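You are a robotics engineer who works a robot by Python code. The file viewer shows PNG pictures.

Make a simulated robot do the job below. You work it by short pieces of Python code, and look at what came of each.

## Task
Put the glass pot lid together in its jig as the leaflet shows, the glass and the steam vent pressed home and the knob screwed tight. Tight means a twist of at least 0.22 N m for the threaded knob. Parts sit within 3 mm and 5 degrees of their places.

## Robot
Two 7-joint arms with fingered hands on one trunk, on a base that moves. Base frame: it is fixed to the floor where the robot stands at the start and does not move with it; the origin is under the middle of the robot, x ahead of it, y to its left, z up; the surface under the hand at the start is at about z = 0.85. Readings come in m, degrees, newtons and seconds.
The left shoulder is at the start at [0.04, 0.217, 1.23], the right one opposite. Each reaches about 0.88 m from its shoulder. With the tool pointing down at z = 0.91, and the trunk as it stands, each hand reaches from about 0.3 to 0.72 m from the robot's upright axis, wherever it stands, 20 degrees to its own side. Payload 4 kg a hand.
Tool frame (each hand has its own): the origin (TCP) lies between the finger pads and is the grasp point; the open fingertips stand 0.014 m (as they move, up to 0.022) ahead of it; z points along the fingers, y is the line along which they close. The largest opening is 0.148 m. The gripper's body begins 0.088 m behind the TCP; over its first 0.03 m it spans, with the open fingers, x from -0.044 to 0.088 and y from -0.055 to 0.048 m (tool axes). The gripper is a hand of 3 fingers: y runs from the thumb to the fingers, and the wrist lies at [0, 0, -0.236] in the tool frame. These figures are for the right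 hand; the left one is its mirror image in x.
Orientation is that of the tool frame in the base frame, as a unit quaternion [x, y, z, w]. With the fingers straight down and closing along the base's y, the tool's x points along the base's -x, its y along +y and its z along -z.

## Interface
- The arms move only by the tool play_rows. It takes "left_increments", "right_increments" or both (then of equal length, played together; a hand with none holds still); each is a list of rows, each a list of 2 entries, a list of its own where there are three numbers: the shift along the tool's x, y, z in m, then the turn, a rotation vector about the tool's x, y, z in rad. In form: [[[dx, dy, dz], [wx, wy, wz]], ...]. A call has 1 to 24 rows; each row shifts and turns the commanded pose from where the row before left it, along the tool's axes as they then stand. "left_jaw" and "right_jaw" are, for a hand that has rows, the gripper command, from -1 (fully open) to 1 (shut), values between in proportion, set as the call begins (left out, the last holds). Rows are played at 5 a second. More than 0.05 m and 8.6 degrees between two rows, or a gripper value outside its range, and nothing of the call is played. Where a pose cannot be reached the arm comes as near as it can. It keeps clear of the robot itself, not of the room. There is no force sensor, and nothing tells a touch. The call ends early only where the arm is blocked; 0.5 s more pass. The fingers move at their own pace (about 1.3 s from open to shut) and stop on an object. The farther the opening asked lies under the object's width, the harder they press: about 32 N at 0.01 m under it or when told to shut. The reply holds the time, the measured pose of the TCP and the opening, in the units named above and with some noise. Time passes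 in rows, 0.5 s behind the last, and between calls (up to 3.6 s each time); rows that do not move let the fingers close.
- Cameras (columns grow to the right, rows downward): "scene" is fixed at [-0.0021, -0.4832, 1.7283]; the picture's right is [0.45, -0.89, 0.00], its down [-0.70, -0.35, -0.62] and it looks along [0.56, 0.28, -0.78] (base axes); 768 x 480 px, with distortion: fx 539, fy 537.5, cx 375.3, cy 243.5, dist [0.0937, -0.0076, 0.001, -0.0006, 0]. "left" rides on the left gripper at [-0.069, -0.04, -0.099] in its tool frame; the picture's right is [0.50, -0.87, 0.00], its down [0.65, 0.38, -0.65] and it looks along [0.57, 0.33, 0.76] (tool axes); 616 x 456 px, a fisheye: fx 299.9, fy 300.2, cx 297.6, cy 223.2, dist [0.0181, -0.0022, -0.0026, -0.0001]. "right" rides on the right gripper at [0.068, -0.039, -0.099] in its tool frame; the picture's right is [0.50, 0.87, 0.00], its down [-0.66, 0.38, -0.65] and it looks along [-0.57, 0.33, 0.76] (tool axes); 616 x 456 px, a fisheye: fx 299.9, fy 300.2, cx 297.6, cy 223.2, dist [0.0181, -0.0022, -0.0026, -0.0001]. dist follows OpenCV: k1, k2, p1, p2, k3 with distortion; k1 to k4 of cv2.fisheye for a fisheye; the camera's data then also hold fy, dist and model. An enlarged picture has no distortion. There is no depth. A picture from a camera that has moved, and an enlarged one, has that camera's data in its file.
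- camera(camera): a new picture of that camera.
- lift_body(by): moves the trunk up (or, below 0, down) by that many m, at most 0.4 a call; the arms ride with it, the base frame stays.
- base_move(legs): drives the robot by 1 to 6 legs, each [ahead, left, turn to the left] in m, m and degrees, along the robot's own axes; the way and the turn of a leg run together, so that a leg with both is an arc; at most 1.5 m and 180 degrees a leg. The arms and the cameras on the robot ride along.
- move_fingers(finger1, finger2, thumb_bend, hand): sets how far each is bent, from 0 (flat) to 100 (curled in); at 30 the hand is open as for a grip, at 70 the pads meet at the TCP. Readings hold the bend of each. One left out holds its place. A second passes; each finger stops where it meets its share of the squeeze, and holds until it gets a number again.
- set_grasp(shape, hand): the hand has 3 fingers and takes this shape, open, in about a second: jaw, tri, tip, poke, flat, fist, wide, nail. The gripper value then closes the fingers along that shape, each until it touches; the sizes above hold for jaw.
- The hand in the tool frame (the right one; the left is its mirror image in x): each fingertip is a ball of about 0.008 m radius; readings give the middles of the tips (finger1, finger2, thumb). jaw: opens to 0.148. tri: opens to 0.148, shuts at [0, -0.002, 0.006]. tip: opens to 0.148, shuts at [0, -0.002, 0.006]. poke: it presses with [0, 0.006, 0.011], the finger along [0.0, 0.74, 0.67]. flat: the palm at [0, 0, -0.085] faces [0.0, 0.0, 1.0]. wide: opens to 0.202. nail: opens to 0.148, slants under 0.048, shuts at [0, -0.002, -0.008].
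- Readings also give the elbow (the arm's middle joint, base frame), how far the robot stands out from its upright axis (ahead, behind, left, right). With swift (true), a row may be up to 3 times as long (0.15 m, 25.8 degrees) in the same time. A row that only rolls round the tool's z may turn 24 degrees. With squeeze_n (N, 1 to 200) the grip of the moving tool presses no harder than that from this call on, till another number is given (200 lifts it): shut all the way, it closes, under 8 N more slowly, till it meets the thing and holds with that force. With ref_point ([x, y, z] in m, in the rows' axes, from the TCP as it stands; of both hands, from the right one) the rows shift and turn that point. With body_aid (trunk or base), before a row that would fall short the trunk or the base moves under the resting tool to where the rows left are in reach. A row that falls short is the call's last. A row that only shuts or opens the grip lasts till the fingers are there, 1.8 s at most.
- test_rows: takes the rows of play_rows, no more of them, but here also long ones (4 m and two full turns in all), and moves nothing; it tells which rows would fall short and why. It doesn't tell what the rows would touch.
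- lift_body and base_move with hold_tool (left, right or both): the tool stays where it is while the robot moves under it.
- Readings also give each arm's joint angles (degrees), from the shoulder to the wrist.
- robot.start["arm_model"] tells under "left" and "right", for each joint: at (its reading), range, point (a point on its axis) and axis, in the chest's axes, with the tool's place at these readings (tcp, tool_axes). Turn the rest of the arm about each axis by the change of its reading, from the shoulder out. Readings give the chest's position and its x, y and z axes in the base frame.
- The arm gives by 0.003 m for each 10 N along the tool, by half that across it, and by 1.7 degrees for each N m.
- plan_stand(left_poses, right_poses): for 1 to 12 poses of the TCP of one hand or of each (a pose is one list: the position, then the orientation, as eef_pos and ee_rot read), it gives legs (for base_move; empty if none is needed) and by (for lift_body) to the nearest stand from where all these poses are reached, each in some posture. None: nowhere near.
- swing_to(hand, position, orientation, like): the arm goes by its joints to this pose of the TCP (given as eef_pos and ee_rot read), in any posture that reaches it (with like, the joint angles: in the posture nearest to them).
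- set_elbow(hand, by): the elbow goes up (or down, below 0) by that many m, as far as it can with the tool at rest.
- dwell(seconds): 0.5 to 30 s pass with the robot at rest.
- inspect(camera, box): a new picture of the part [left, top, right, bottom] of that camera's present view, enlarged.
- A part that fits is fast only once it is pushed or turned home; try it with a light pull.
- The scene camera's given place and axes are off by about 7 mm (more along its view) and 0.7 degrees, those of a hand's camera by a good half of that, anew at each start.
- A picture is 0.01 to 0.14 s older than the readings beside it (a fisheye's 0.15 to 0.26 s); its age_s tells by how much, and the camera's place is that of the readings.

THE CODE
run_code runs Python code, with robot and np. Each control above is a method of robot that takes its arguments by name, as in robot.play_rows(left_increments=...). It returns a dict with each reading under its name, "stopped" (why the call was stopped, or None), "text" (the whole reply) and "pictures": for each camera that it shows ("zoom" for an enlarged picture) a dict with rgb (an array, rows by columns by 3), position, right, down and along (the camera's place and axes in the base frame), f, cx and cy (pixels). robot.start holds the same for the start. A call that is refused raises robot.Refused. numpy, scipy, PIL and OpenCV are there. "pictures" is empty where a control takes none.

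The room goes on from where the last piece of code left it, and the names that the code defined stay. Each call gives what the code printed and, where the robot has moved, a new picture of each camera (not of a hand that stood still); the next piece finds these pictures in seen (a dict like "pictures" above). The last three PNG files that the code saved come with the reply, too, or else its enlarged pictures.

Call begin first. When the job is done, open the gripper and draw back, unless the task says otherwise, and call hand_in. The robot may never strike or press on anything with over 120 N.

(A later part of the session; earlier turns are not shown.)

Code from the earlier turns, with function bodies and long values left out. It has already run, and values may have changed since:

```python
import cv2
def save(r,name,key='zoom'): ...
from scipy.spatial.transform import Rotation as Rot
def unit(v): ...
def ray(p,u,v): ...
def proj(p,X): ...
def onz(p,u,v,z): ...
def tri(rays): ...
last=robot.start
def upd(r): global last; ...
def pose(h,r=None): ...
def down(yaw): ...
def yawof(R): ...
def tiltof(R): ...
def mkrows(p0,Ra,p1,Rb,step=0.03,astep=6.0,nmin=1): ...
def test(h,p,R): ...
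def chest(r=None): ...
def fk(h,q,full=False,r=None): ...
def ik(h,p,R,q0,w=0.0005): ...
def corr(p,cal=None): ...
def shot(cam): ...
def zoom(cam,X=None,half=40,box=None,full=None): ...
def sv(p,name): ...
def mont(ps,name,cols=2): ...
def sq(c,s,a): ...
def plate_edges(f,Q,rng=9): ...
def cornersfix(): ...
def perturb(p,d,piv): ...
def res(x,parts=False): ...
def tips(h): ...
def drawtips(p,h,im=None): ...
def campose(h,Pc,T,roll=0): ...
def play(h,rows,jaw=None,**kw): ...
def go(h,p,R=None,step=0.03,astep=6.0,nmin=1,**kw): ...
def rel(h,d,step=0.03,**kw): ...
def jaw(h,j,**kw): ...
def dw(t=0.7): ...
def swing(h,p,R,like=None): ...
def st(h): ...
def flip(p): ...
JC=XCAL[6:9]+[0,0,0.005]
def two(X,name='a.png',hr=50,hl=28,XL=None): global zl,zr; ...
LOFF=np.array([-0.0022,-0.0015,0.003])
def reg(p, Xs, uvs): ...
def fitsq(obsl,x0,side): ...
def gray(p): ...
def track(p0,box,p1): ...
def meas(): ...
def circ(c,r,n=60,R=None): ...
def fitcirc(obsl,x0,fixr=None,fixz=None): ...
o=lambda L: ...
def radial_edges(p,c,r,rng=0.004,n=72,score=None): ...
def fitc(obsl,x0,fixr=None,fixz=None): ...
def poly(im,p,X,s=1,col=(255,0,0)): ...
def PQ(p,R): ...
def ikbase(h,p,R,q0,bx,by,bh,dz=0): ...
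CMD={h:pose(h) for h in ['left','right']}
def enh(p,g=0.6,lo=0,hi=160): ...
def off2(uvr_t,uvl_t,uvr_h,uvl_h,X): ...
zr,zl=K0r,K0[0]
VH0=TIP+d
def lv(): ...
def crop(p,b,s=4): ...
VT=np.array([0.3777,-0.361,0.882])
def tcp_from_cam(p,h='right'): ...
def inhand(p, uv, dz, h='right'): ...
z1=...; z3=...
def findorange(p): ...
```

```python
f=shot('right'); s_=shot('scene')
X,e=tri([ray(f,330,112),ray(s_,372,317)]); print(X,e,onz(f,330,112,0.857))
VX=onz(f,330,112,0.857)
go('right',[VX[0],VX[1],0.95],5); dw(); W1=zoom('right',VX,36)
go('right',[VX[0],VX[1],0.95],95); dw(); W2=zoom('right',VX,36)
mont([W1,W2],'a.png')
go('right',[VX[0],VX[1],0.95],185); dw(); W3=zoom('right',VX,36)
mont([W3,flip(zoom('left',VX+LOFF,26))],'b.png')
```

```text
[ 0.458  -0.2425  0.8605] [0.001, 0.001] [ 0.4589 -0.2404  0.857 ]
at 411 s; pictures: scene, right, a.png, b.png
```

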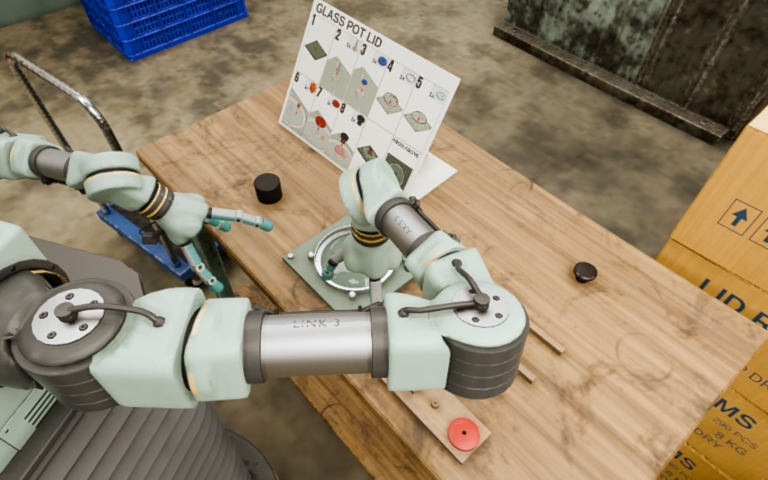

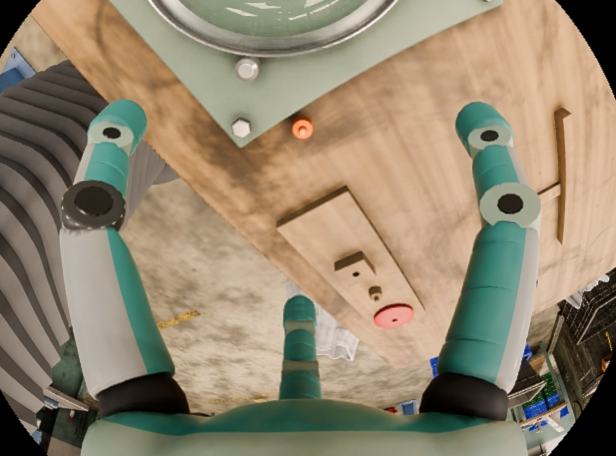

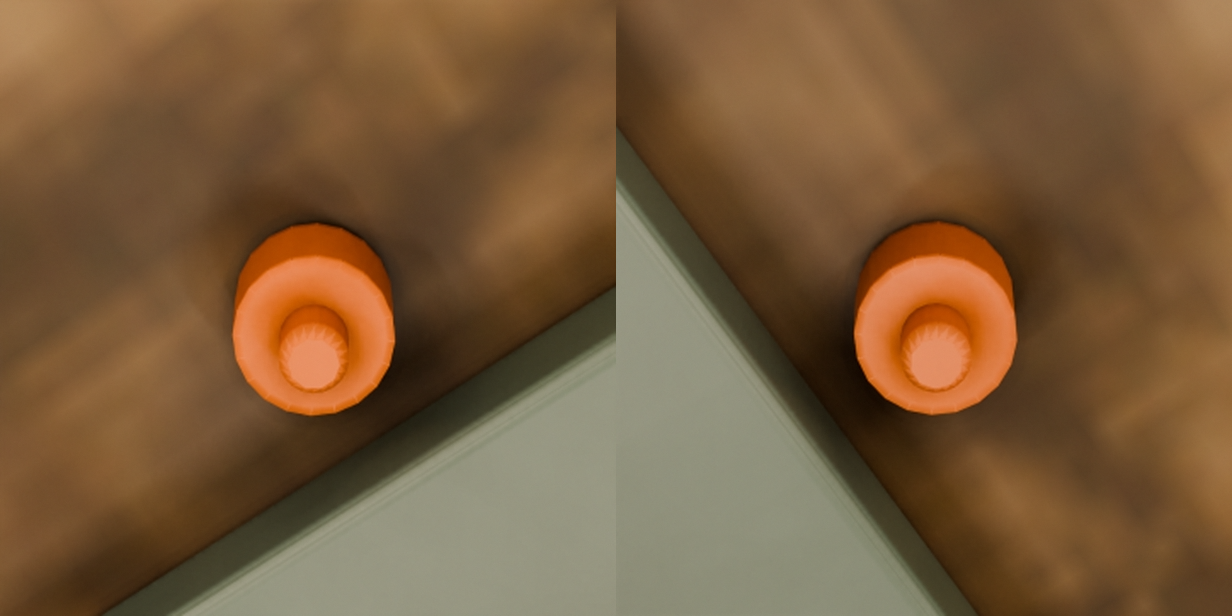

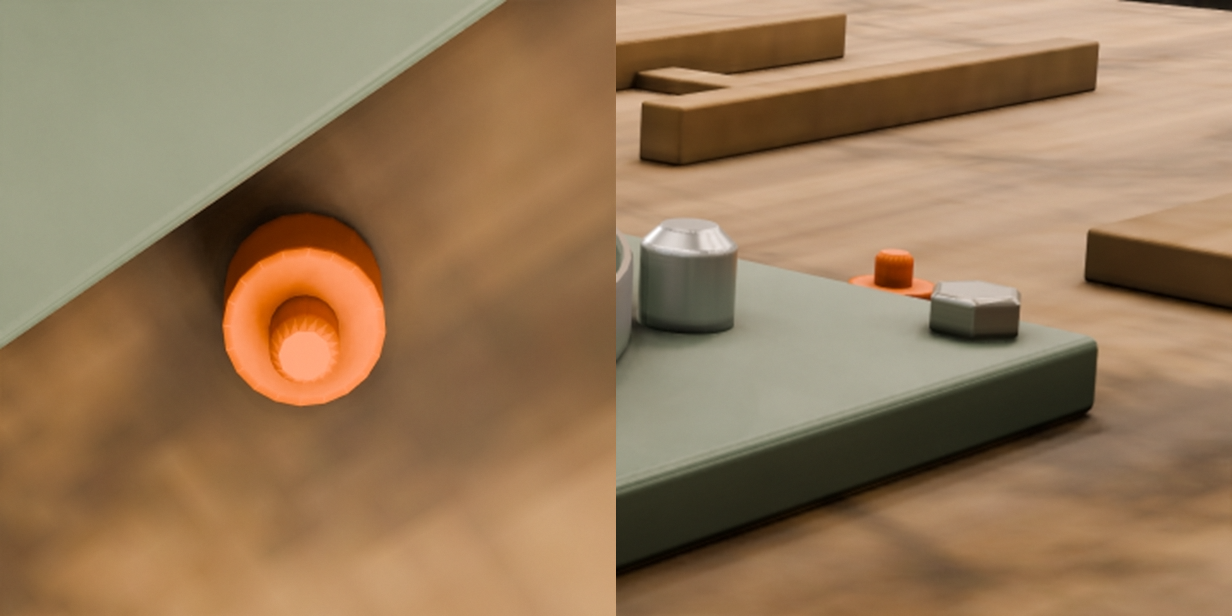

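```python
VS,e=tri([ray(W1,314,363),ray(W2,936-616,362),ray(W3,306,355)]); print('stem top',VS,e)
VF_,e=tri([ray(W1,314,335),ray(W2,935.5-616,335),ray(W3,304,328)]); print('flange',VF_,e)
nrm=np.array([np.cos(np.radians(-111)),np.sin(np.radians(-111)),0]); print('dist from plate edge',(VF_-JC)@nrm-0.10675)
go('right',[0.50,-0.15,0.96],95); go('right',[0.50,-0.15,0.94],33.7-120+180); st('right')
ims=[]
for b in [(64,64,30),(64,64,0)]:
    upd(robot.move_fingers(hand='right',finger1=b[0],finger2=b[1],thumb_bend=b[2])); dw(); print(b,last['right_fingertips'],last['right_bend'])
ims.append(flip(zoom('left',pose('right')[0]+[0,0,0.02],75)))
upd(robot.move_fingers(hand='right',finger1=40,finger2=40,thumb_bend=30))
for t in [80,90,100]:
    upd(robot.move_fingers(hand='right',thumb_bend=t)); dw(); print(t,last['right_fingertips'],last['right_bend'])
for b in [55,60,64,67,70]:
    upd(robot.move_fingers(hand='right',finger1=b,finger2=b)); dw(); print(b,last['right_fingertips'],last['right_bend'])
    if b==67: ims.append(flip(zoom('left',pose('right')[0]+[0,0,0.02],75)))
mont(ims,'a.png')
```

```text
stem top [ 0.4585 -0.2404  0.8647] [0.0005, 0.0007, 0.0003]
flange [ 0.4584 -0.2404  0.8589] [0.0004, 0.0007, 0.0003]
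dist from plate edge 0.011978073349426105
right [ 0.4991 -0.15    0.9407] err mm [-0.9  0.   0.7] rot err [ 0.15  0.33 -0.21] yaw 93.5 open 0.1469 bend [30.0, 30.0, 31.0] J [79.1, 60.1, -86.7, 115.7, -130.5, 105.0, 28.8]
(64, 64, 30) [[0.0444, 0.0257, 0.0118], [-0.0453, 0.0261, 0.0119], [0.0002, -0.0824, 0.0061]] [46.0, 45.0, 32.0]
(64, 64, 0) [[0.0192, 0.0109, 0.0077], [-0.0189, 0.0108, 0.0085], [-0.0003, -0.1168, -0.018]] [61.0, 61.0, 10.0]
80 [[0.053, 0.0317, 0.0068], [-0.0542, 0.0309, 0.0058], [0.0005, -0.0362, 0.0117]] [41.0, 41.0, 62.0]
90 [[0.0555, 0.0319, 0.006], [-0.0542, 0.0309, 0.0058], [0.0001, 0.0136, -0.0104]] [40.0, 40.0, 86.0]
100 [[0.0555, 0.0319, 0.006], [-0.0542, 0.0309, 0.0058], [-0.0004, 0.0266, -0.0256]] [40.0, 40.0, 100.0]
55 [[0.0319, 0.0187, 0.0049], [-0.031, 0.0175, 0.0051], [0.0001, 0.027, -0.0331]] [55.0, 55.0, 100.0]
60 [[0.0226, 0.0135, 0.0061], [-0.023, 0.0145, 0.0062], [-0.0001, 0.0283, -0.0393]] [60.0, 60.0, 100.0]
64 [[0.0168, 0.01, 0.0063], [-0.0167, 0.0101, 0.0052], [-0.0001, 0.0283, -0.0393]] [63.0, 64.0, 99.0]
67 [[0.0118, 0.0077, 0.0065], [-0.0119, 0.0066, 0.0057], [-0.0001, 0.027, -0.0383]] [67.0, 67.0, 100.0]
70 [[0.007, 0.0038, 0.0071], [-0.0079, 0.0035, 0.0057], [0.0001, 0.0275, -0.0432]] [69.0, 69.0, 100.0]
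at 438 s; pictures: scene, right, a.png
```

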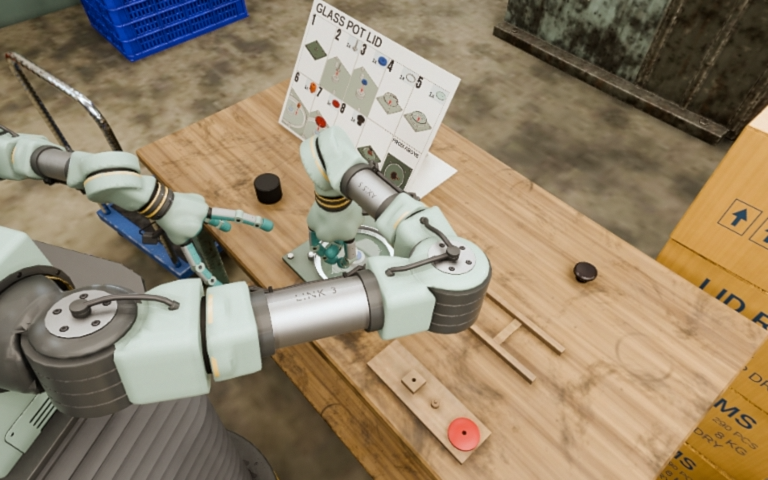

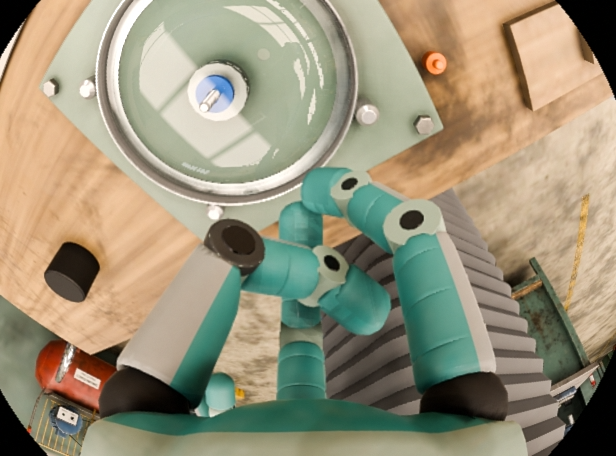

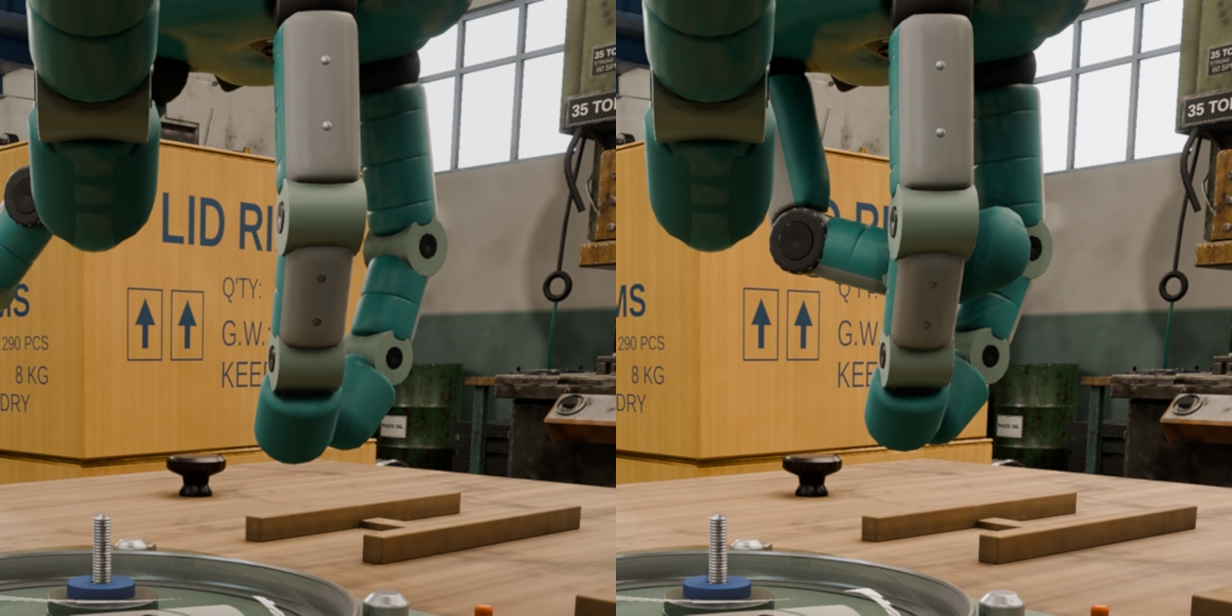

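```python
PIN=np.array([0,0.0071,0.006])
def lean(yaw,th): return down(yaw)*Rot.from_euler('x',-th,degrees=True)
def ppose(P,yaw,th):
    R=lean(yaw,th); return np.array(P)-R.apply(PIN),R
def pgo(P,yaw,th,**kw):
    p,R=ppose(P,yaw,th); return go('right',p,R,**kw)
def prot(P,yaw,th0,th1,n=None,P1=None,yaw1=None,**kw):
    # turn about the pinch point
    n=n or int(np.ceil(abs(th1-th0)/5)); rows=[]; p0,Ra=CMD['right']; P1=P if P1 is None else P1; yaw1=yaw if yaw1 is None else yaw1
    for i in range(1,n+1):
        t=i/n; p,R=ppose(np.array(P)*(1-t)+np.array(P1)*t,yaw+(yaw1-yaw)*t,th0+(th1-th0)*t); rows+=mkrows(p0,Ra,p,R,0.045,8.5); p0,Ra=p,R
    return play('right',rows,**kw)
q0=last['right_joint angles']
for P,y,th in [([0.4584,-0.2404,0.86],-21,0),([0.4584,-0.2404,0.86],-21,40),([0.49,-0.32,0.86],-21,0),([0.49,-0.32,0.86],-21,-35),([0.49,-0.32,0.86],-21,45),([0.49,-0.32,0.86],0,45),
               (VH0+[0,0,.01],-21,-45),(VH0+[0,0,.01],20,-45),(VH0+[0,0,.01],60,-45),(VH0+[0,0,.01],110,-45),(VH0+[0,0,.01],159,-45),(VH0+[0,0,.01],200,-45)]:
    p,R=ppose(P,y,th); q,e1,e2=ik('right',p,R,[75,60,-85,105,-130,100,120-y]); print(np.round(P,3),y,th,q,e1,e2,fk('right',q,True)[2][3])
```

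```text
[ 0.458 -0.24   0.86 ] -21 0 [  66.3   74.   -88.5  116.2 -131.4   88.   139.4] 0.0 0.0 [ 0.2772 -0.4447  1.1865]
[ 0.458 -0.24   0.86 ] -21 40 [ 54.8  87.8 -93.2 105.  -60.7  35.   93.2] 0.0 0.0 [ 0.198  -0.4796  1.2111]
[ 0.49 -0.32  0.86] -21 0 [  67.1   77.7  -88.3  102.4 -123.8   84.1  122.6] 0.0 0.0 [ 0.2589 -0.4556  1.197 ]
[ 0.49 -0.32  0.86] -21 -35 [  82.6   56.3 -113.    97.2 -147.   117.9  126.7] 0.0 0.0 [ 0.3698 -0.3736  1.1971]
[ 0.49 -0.32  0.86] -21 45 [ 45.7  85.3 -84.4  82.1 -41.5  54.2  60.2] 0.0 0.0 [ 0.2073 -0.4757  1.1983]
[ 0.49 -0.32  0.86] 0 45 [ 41.   75.4 -67.6  65.3 -67.   86.3  42.7] 0.0 0.0 [ 0.246  -0.4538  1.1556]
[ 0.547 -0.187  0.893] -21 -45 [  88.6   28.1 -121.8   78.  -137.5  128.2  124.8] 0.0 0.0 [ 0.4561 -0.2177  1.2137]
[ 0.547 -0.187  0.893] 20 -45 [  88.9   35.6 -122.   107.6 -164.   126.1  114. ] 0.0 0.0 [ 0.4413 -0.2633  1.2158]
[ 0.547 -0.187  0.893] 60 -45 [ 105.3   37.1 -147.   123.7 -164.    91.1  117.5] 0.0088 0.1164 [ 0.4298 -0.2808  1.2929]
[ 0.547 -0.187  0.893] 110 -45 [   5.3   66.7  -24.4  125.9 -164.    61.7   25. ] 0.0 0.0 [ 0.1989 -0.4458  1.0852]
[ 0.547 -0.187  0.893] 159 -45 [ 44.9  75.8 -66.4  97.9 -74.6  47.2 -74.1] 0.0 0.0 [ 0.25  -0.454  1.164]
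[ 0.547 -0.187  0.893] 200 -45 [  57.    58.7  -66.8   67.   -89.7  102.1 -132.8] 0.0 0.0 [ 0.335  -0.389   1.1316]
at 438 s; pictures: none, as the robot has not moved
```

```python
upd(robot.move_fingers(hand='right',finger1=67,finger2=67,thumb_bend=100))
fl=shot('left'); Pp=np.array([0.53,-0.15,0.945]); az=np.degrees(np.arctan2(*(Pp-fl['position'])[1::-1])); print(az)
pgo(Pp,az+180,0); dw(); st('right'); print(last['right_fingertips'])
sa=flip(zoom('left',Pp+[0,0,0.012]+LOFF,28)); sb=flip(zoom('left',Pp+[0,0,0.05]+LOFF,85)); mont([drawtips(sa,'right'),sb],'a.png')
print(sa['f']/np.dot(Pp-sa['position'],sa['along'])/1000,sb['f']/np.dot(Pp-sb['position'],sb['along'])/1000,proj(sa,Pp),proj(sb,Pp))
```

```text
-62.47305499173812
right [ 0.5357 -0.1454  0.9528] err mm [-0.6  1.3  1.8] rot err [0.12 0.2  0.05] yaw 117.6 open 0.0387 bend [67.0, 67.0, 100.0] J [84.2, 56.6, -90.3, 107.6, -127.2, 103.8, 0.9]
[[0.0118, 0.0063, 0.0062], [-0.0107, 0.0067, 0.0055], [0.0004, 0.0279, -0.042]]
6.992510551274755 2.7767378380426533 [286.3955 417.6574] [284.1116 499.261 ]
at 441 s; pictures: scene, right, a.png
```

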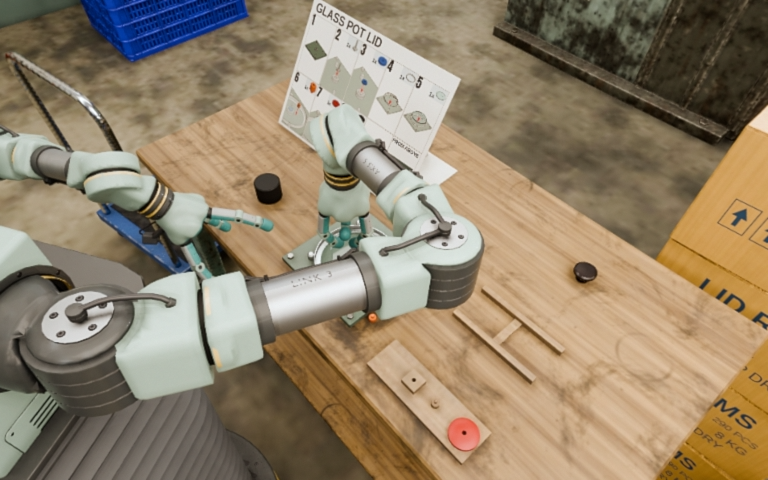

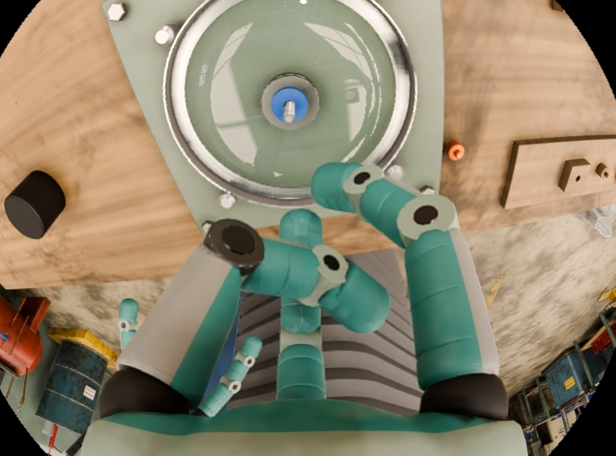

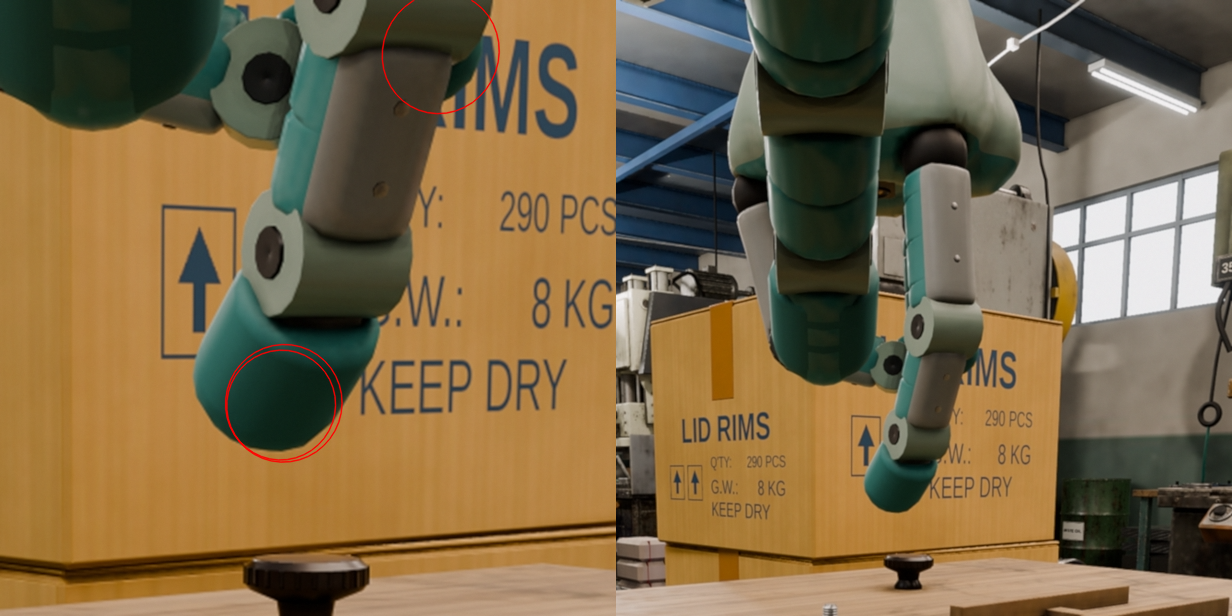

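```python
PIN=np.array([0,0.008,0.005])
go('right',[0.53,-0.15,0.97],117.5); upd(robot.move_fingers(hand='right',finger1=40,finger2=40,thumb_bend=100))
RE=np.array([0.535,-0.38,0.862])
go('right',[0.535,-0.38,0.93],69); dw(); E1=zoom('right',RE,60)
go('right',[0.535,-0.38,0.93],159); dw(); E2=zoom('right',RE,60)
go('right',[0.535,-0.38,0.93],230); dw(); E3=zoom('right',RE,60)
mont([E1,E2],'a.png'); mont([E3,flip(zoom('left',RE+LOFF,26))],'b.png')
```

```text
at 455 s; pictures: scene, right, a.png, b.png
```

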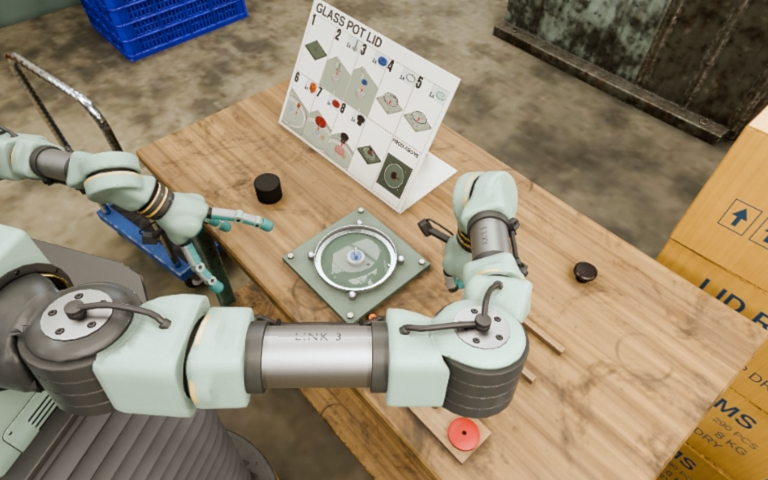

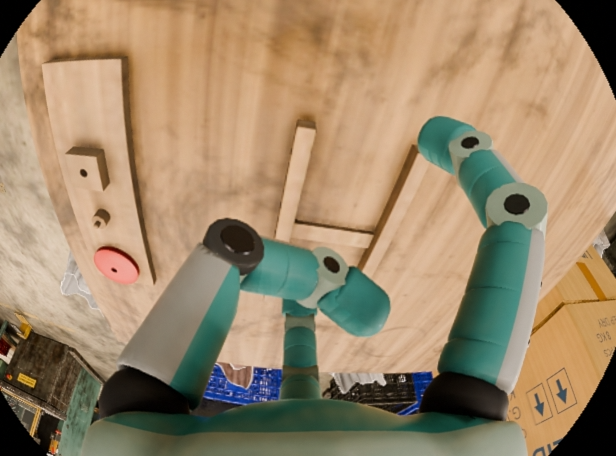

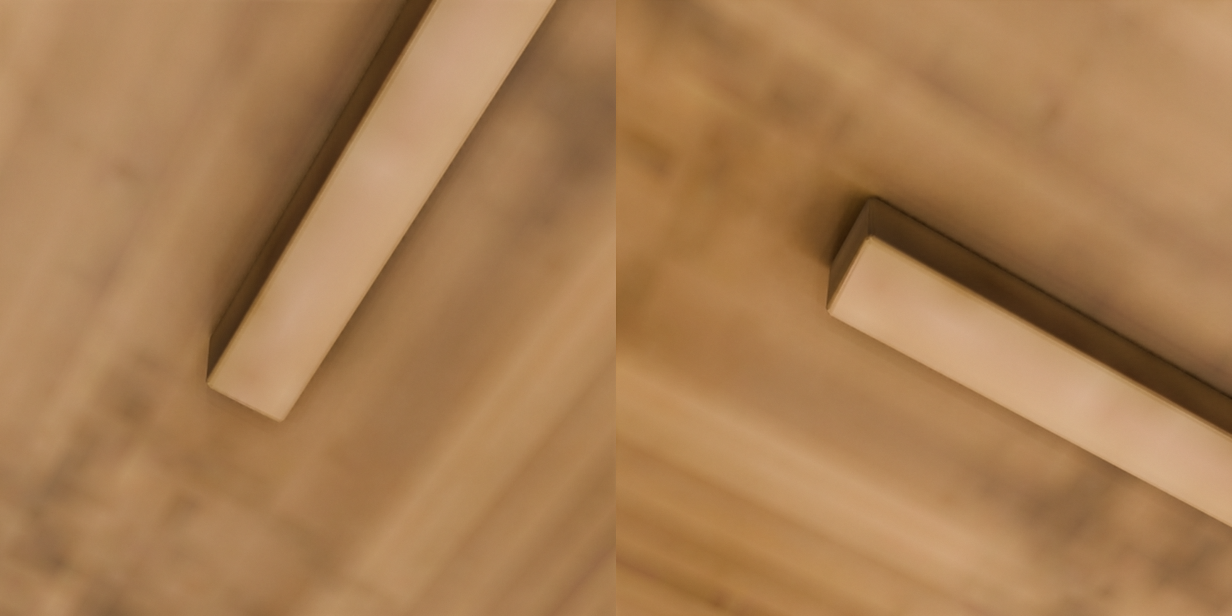

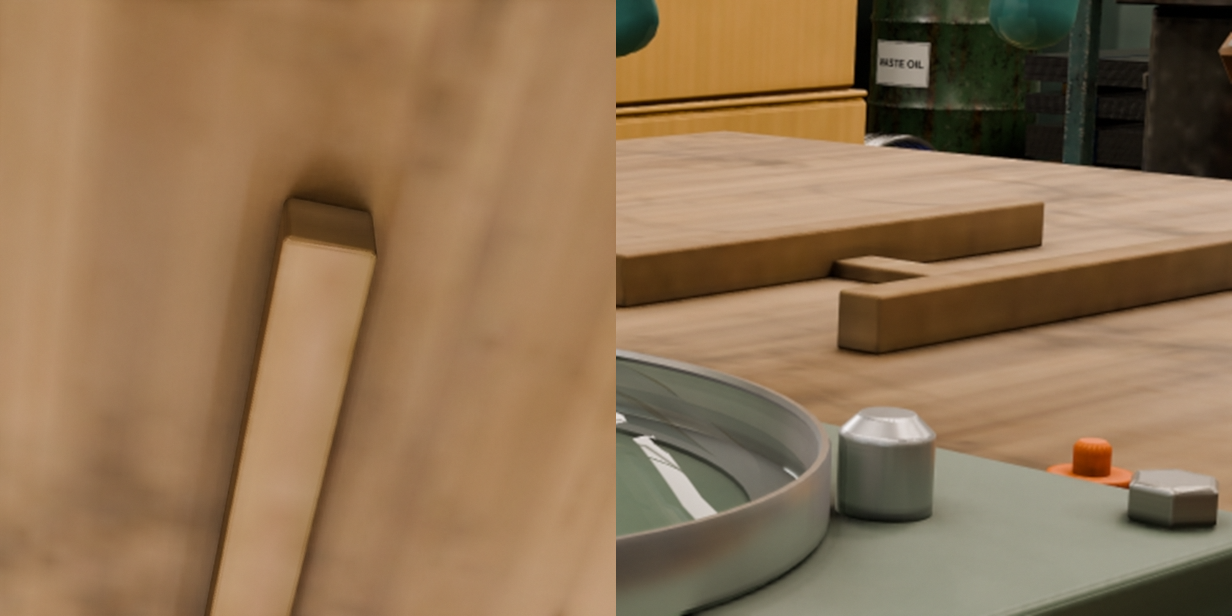

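```python
Ca,e=tri([ray(E1,207,381),ray(E2,869-616,236),ray(E3,377,254)]); print(Ca,e)
Cb_,e=tri([ray(E1,281,422),ray(E2,828-616,312),ray(E3,285,236)]); print(Cb_,e,np.linalg.norm(Ca-Cb_))
REND=(Ca+Cb_)/2; a=onz(E1,555,0,REND[2]); b=onz(E1,281,422,REND[2]); RD_=unit(a-b); print(REND,np.degrees(np.arctan2(RD_[1],RD_[0])))
print('table z',tri([ray(E2,875-616,197),ray(E3,371,212)]))
RP=REND+RD_*0.016
go('right',[0.535,-0.38,0.93],159)
V0=np.array([0.4584,-0.2404,0.8595])
pgo(V0+[0,0,0.05],159,0); upd(robot.move_fingers(hand='right',finger1=60,finger2=60,thumb_bend=100)); dw(1)
pgo(V0+[0,0,0.018]+nrm*0.003,159,0,step=0.008); dw(); st('right'); print(last['right_fingertips'])
zr=zoom('right',V0,55); zl=flip(zoom('left',V0+LOFF,26)); mont([zr,zl],'a.png')
```

```text
[ 0.5466 -0.3713  0.8627] [0.0004, 0.0004, 0.0008]
[ 0.5356 -0.3671  0.8629] [0.0006, 0.0007, 0.0009] 0.011721596276708227
[ 0.5411 -0.3692  0.8628] -110.95909562486412
table z (array([ 0.5458, -0.3722,  0.8466]), [0.0002, 0.0002])
right [ 0.4597 -0.2345  0.8826] err mm [-0.5  1.2  0.1] rot err [-0.09  0.13  0.13] yaw 159.1 open 0.0376 bend [60.0, 60.0, 99.0] J [67.9, 73.3, -85.9, 118.5, -132.0, 93.3, -40.7]
[[0.0221, 0.0131, 0.006], [-0.0228, 0.0126, 0.0064], [0.0006, 0.0279, -0.0389]]
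at 465 s; pictures: scene, right, a.png
```

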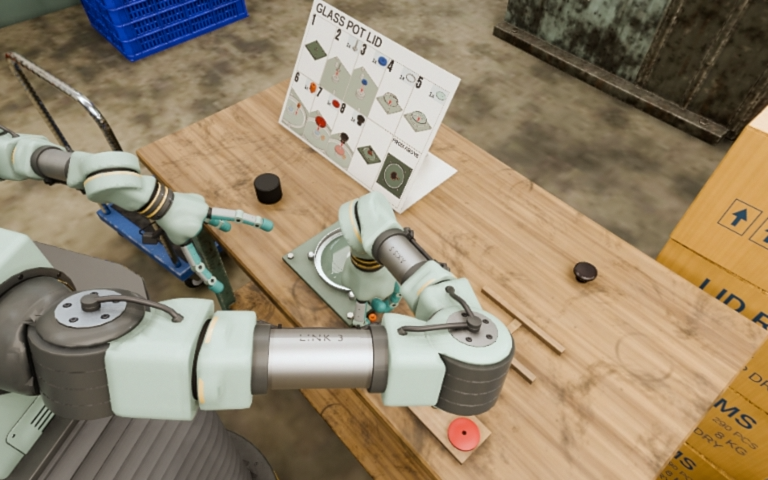

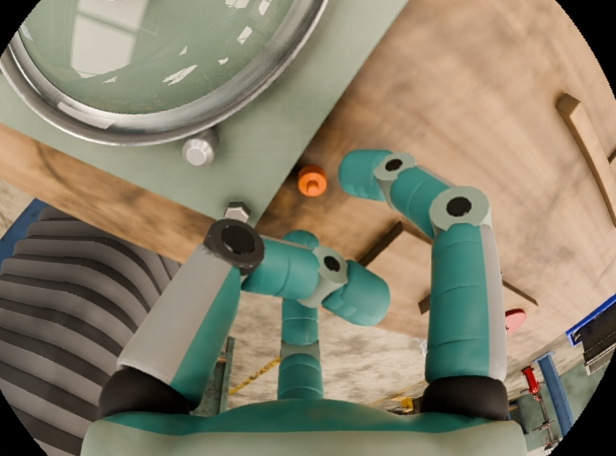

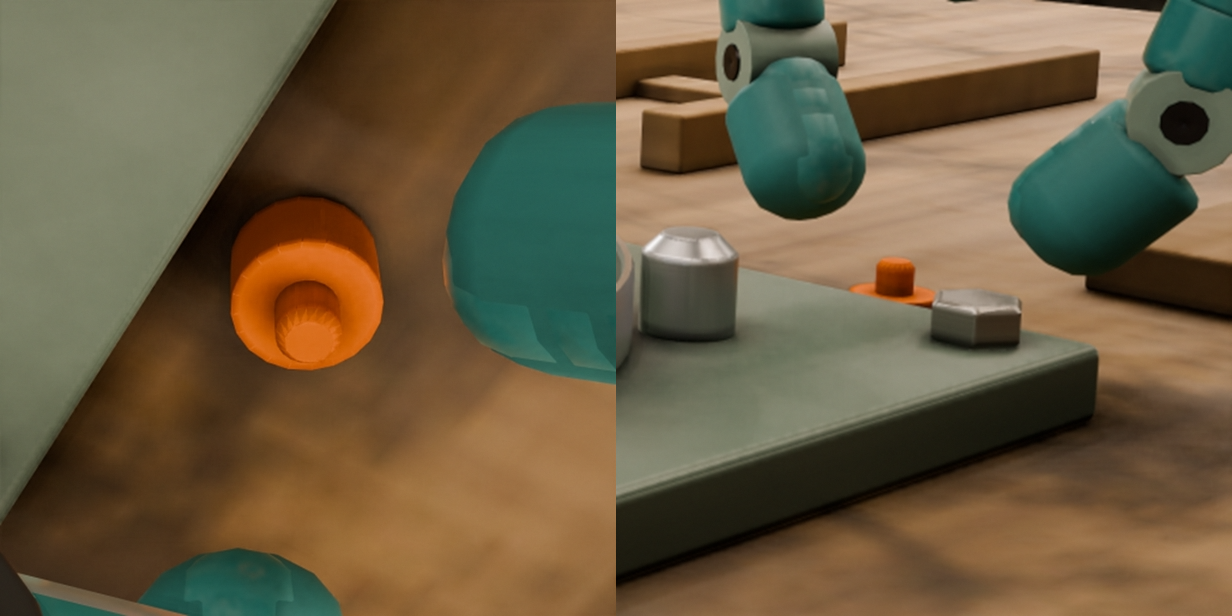

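```python
def tool_of(p,uv,z):
    X=onz(p,*uv,z); t=tcp_from_cam(p); return CMD['right'][1].inv().apply(X-t),X,t
print(tool_of(zr,(307,305),0.859))
upd(robot.move_fingers(hand='right',finger1=62,finger2=62)); 
pgo([V0[0],V0[1],0.864]+nrm*0.0005,159,0,step=0.004); dw(); st('right')
pgo([V0[0],V0[1],0.8585]+nrm*0.0005,159,0,step=0.002); dw(); st('right'); print(last['right_fingertips'])
zr=zoom('right',V0,55); zl=flip(zoom('left',V0+LOFF,26)); mont([zr,zl],'a.png')
```

```text
(array([0.0008, 0.0063, 0.0217]), array([ 0.4593, -0.2404,  0.859 ]), array([ 0.4608, -0.2342,  0.8807]))
right [ 0.4597 -0.2331  0.8695] err mm [-1.4  0.3  0.5] rot err [0.02 0.11 0.13] yaw 159.1 open 0.0362 bend [62.0, 62.0, 100.0] J [66.2, 72.4, -86.3, 117.7, -132.8, 91.5, -39.6]
right [ 0.4602 -0.2316  0.8656] err mm [-0.9  1.8  2.1] rot err [-0.09  0.13  0.02] yaw 159.0 open 0.0366 bend [62.0, 62.0, 100.0] J [65.7, 72.1, -86.4, 117.3, -133.0, 90.9, -39.3]
[[0.0195, 0.0112, 0.0057], [-0.019, 0.011, 0.0066], [0.0, 0.0277, -0.0388]]
at 470 s; pictures: scene, right, a.png
```

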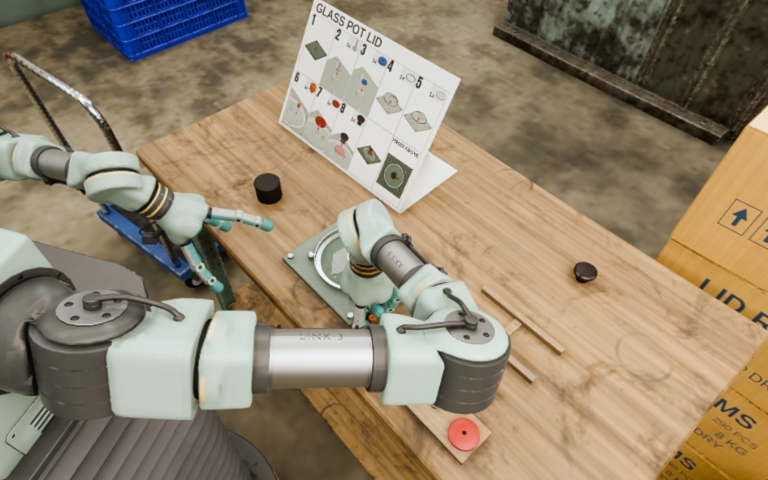

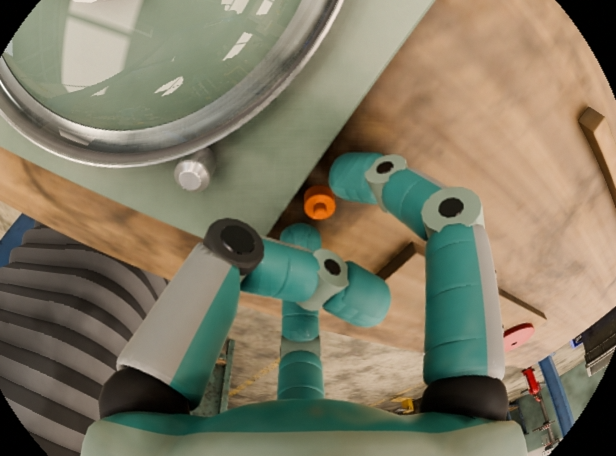

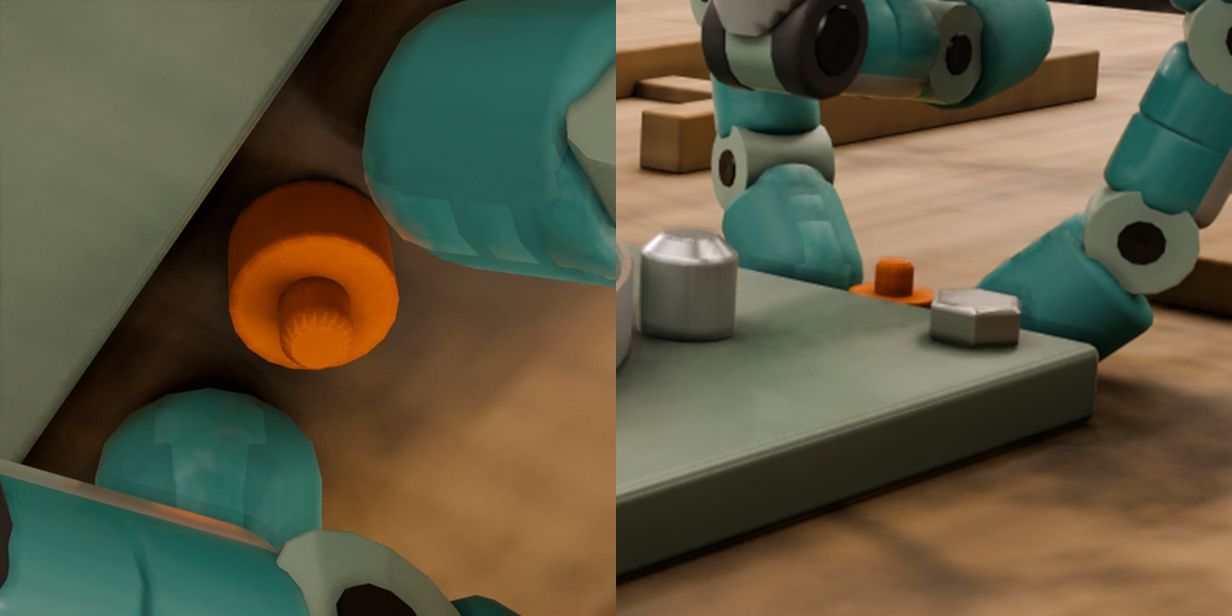

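```python
d=inhand(zr,(314,300),-0.005); dt_=CMD['right'][1].inv().apply(d); print(dt_,tcp_from_cam(zr))
want=np.array([0,0.0072,dt_[2]]); c=CMD['right'][1].apply(dt_-want); print(c)
rel('right',[0,0,0.0012]); dw(0.5); st('right'); zr=zoom('right',V0,55); sv(zr,'a.png')
```

```text
[0.0012 0.0091 0.005 ] [ 0.4621 -0.2319  0.8646]
[ 0.0004 -0.0022  0.    ]
right [ 0.4607 -0.2316  0.8662] err mm [-0.4  1.8  1.5] rot err [-0.09  0.13  0.02] yaw 159.0 open 0.0358 bend [62.0, 62.0, 100.0] J [65.7, 72.2, -86.4, 117.4, -132.9, 90.9, -39.3]
at 471 s; pictures: scene, a.png
```

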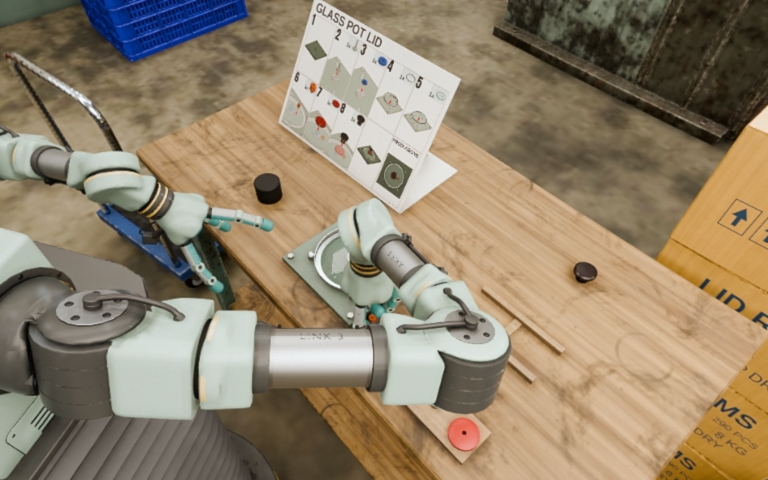

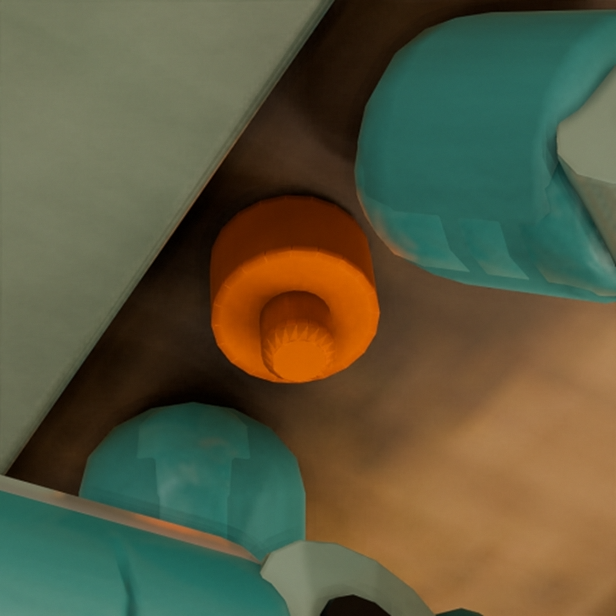

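```python
rel('right',[0,0,0.0025]); rel('right',[0.0003,-0.002,0]); rel('right',[0,0,-0.0028],step=0.001,squeeze_n=4); dw(0.5); st('right')
za=zoom('right',V0,55)
upd(robot.move_fingers(hand='right',finger1=68,finger2=68)); dw(0.5); st('right'); print(last['right_fingertips'])
zr=zoom('right',V0,55); zl=flip(zoom('left',V0+LOFF,26)); mont([za,zr,zl],'a.png',3)
```

```text
right [ 0.4607 -0.2358  0.8654] err mm [-0.7 -0.4  1. ] rot err [-0.09  0.13  0.13] yaw 159.1 open 0.0365 bend [62.0, 62.0, 100.0] J [65.7, 72.5, -86.3, 117.1, -132.7, 90.8, -39.8]
right [ 0.4606 -0.2358  0.8656] err mm [-0.8 -0.4  1.2] rot err [-0.09  0.13  0.13] yaw 159.1 open 0.036 bend [66.0, 66.0, 100.0] J [65.7, 72.5, -86.3, 117.1, -132.7, 90.8, -39.9]
[[0.014, 0.0077, 0.0062], [-0.0144, 0.0083, 0.0059], [0.0005, 0.0283, -0.0375]]
at 476 s; pictures: scene, a.png
```

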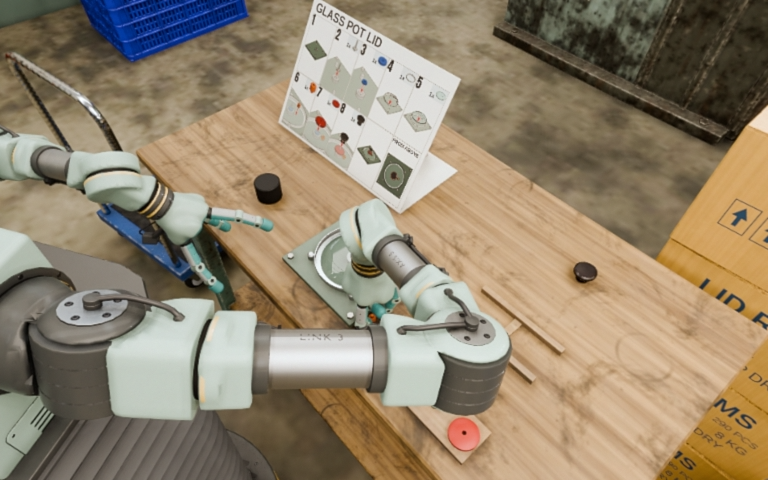

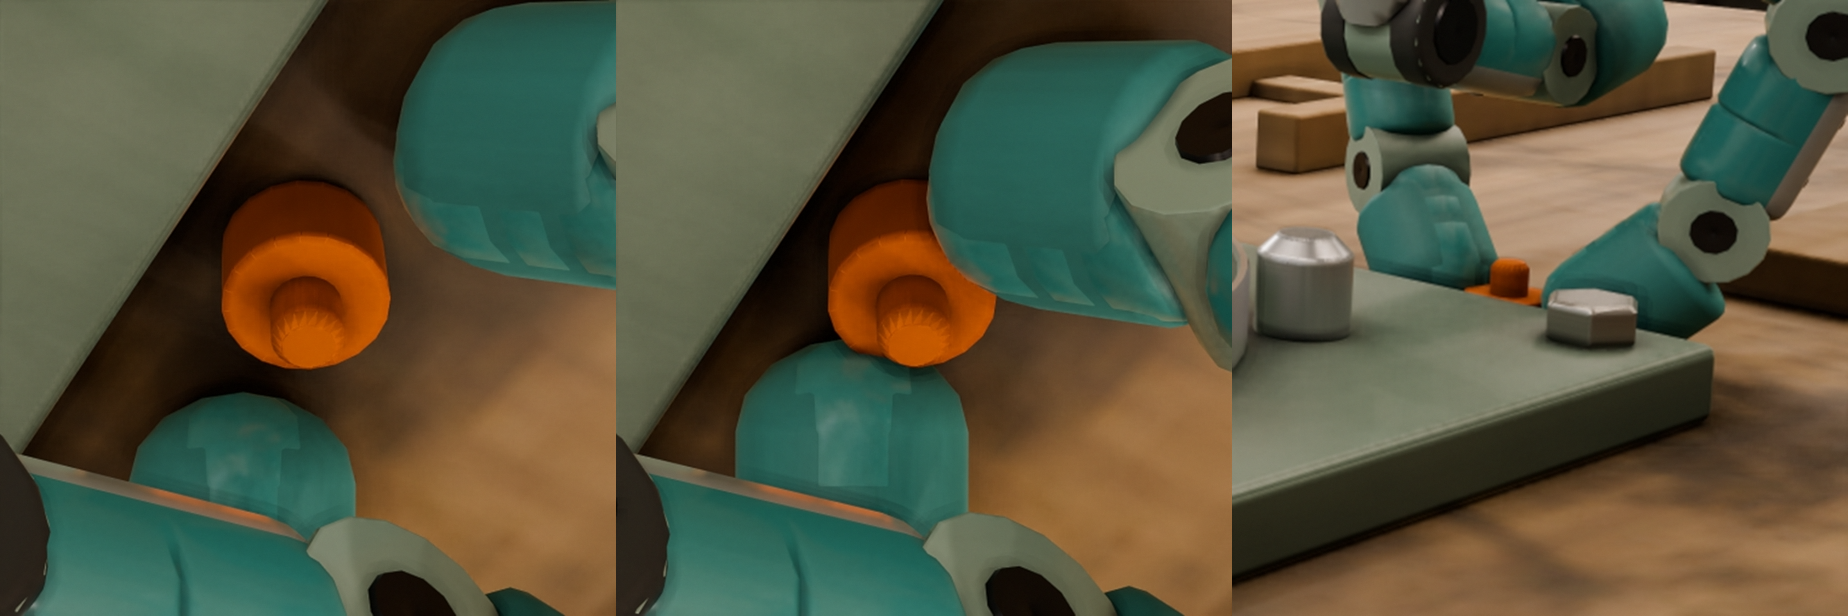

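```python
dw(1); print(last['right_fingertips'])
RB=[285,165,355,235]
def rz(): return zoom('right',box=RB)
a=rz()
rel('right',[0,0,0.004],step=0.002); st('right'); print(last['right_fingertips']); b=rz(); lb=flip(zoom('left',V0+LOFF,26))
dw(3); print(last['right_fingertips']); c=rz(); lc=flip(zoom('left',V0+LOFF,26))
mont([a,b,c],'a.png',3); mont([lb,lc],'b.png')
```

```text
[[0.012, 0.0075, 0.007], [-0.0144, 0.0083, 0.0059], [0.0, 0.0293, -0.0374]]
right [ 0.461  -0.2354  0.8691] err mm [-0.4 -0.   0.7] rot err [0.02 0.11 0.13] yaw 159.1 open 0.0365 bend [66.0, 65.0, 100.0] J [66.1, 72.6, -86.1, 117.4, -132.6, 91.4, -40.1]
[[0.012, 0.0075, 0.007], [-0.0141, 0.0078, 0.007], [0.0, 0.0293, -0.0374]]
[[0.012, 0.0075, 0.007], [-0.0141, 0.0078, 0.007], [0.0, 0.0293, -0.0374]]
at 481 s; pictures: scene, right, a.png, b.png
```

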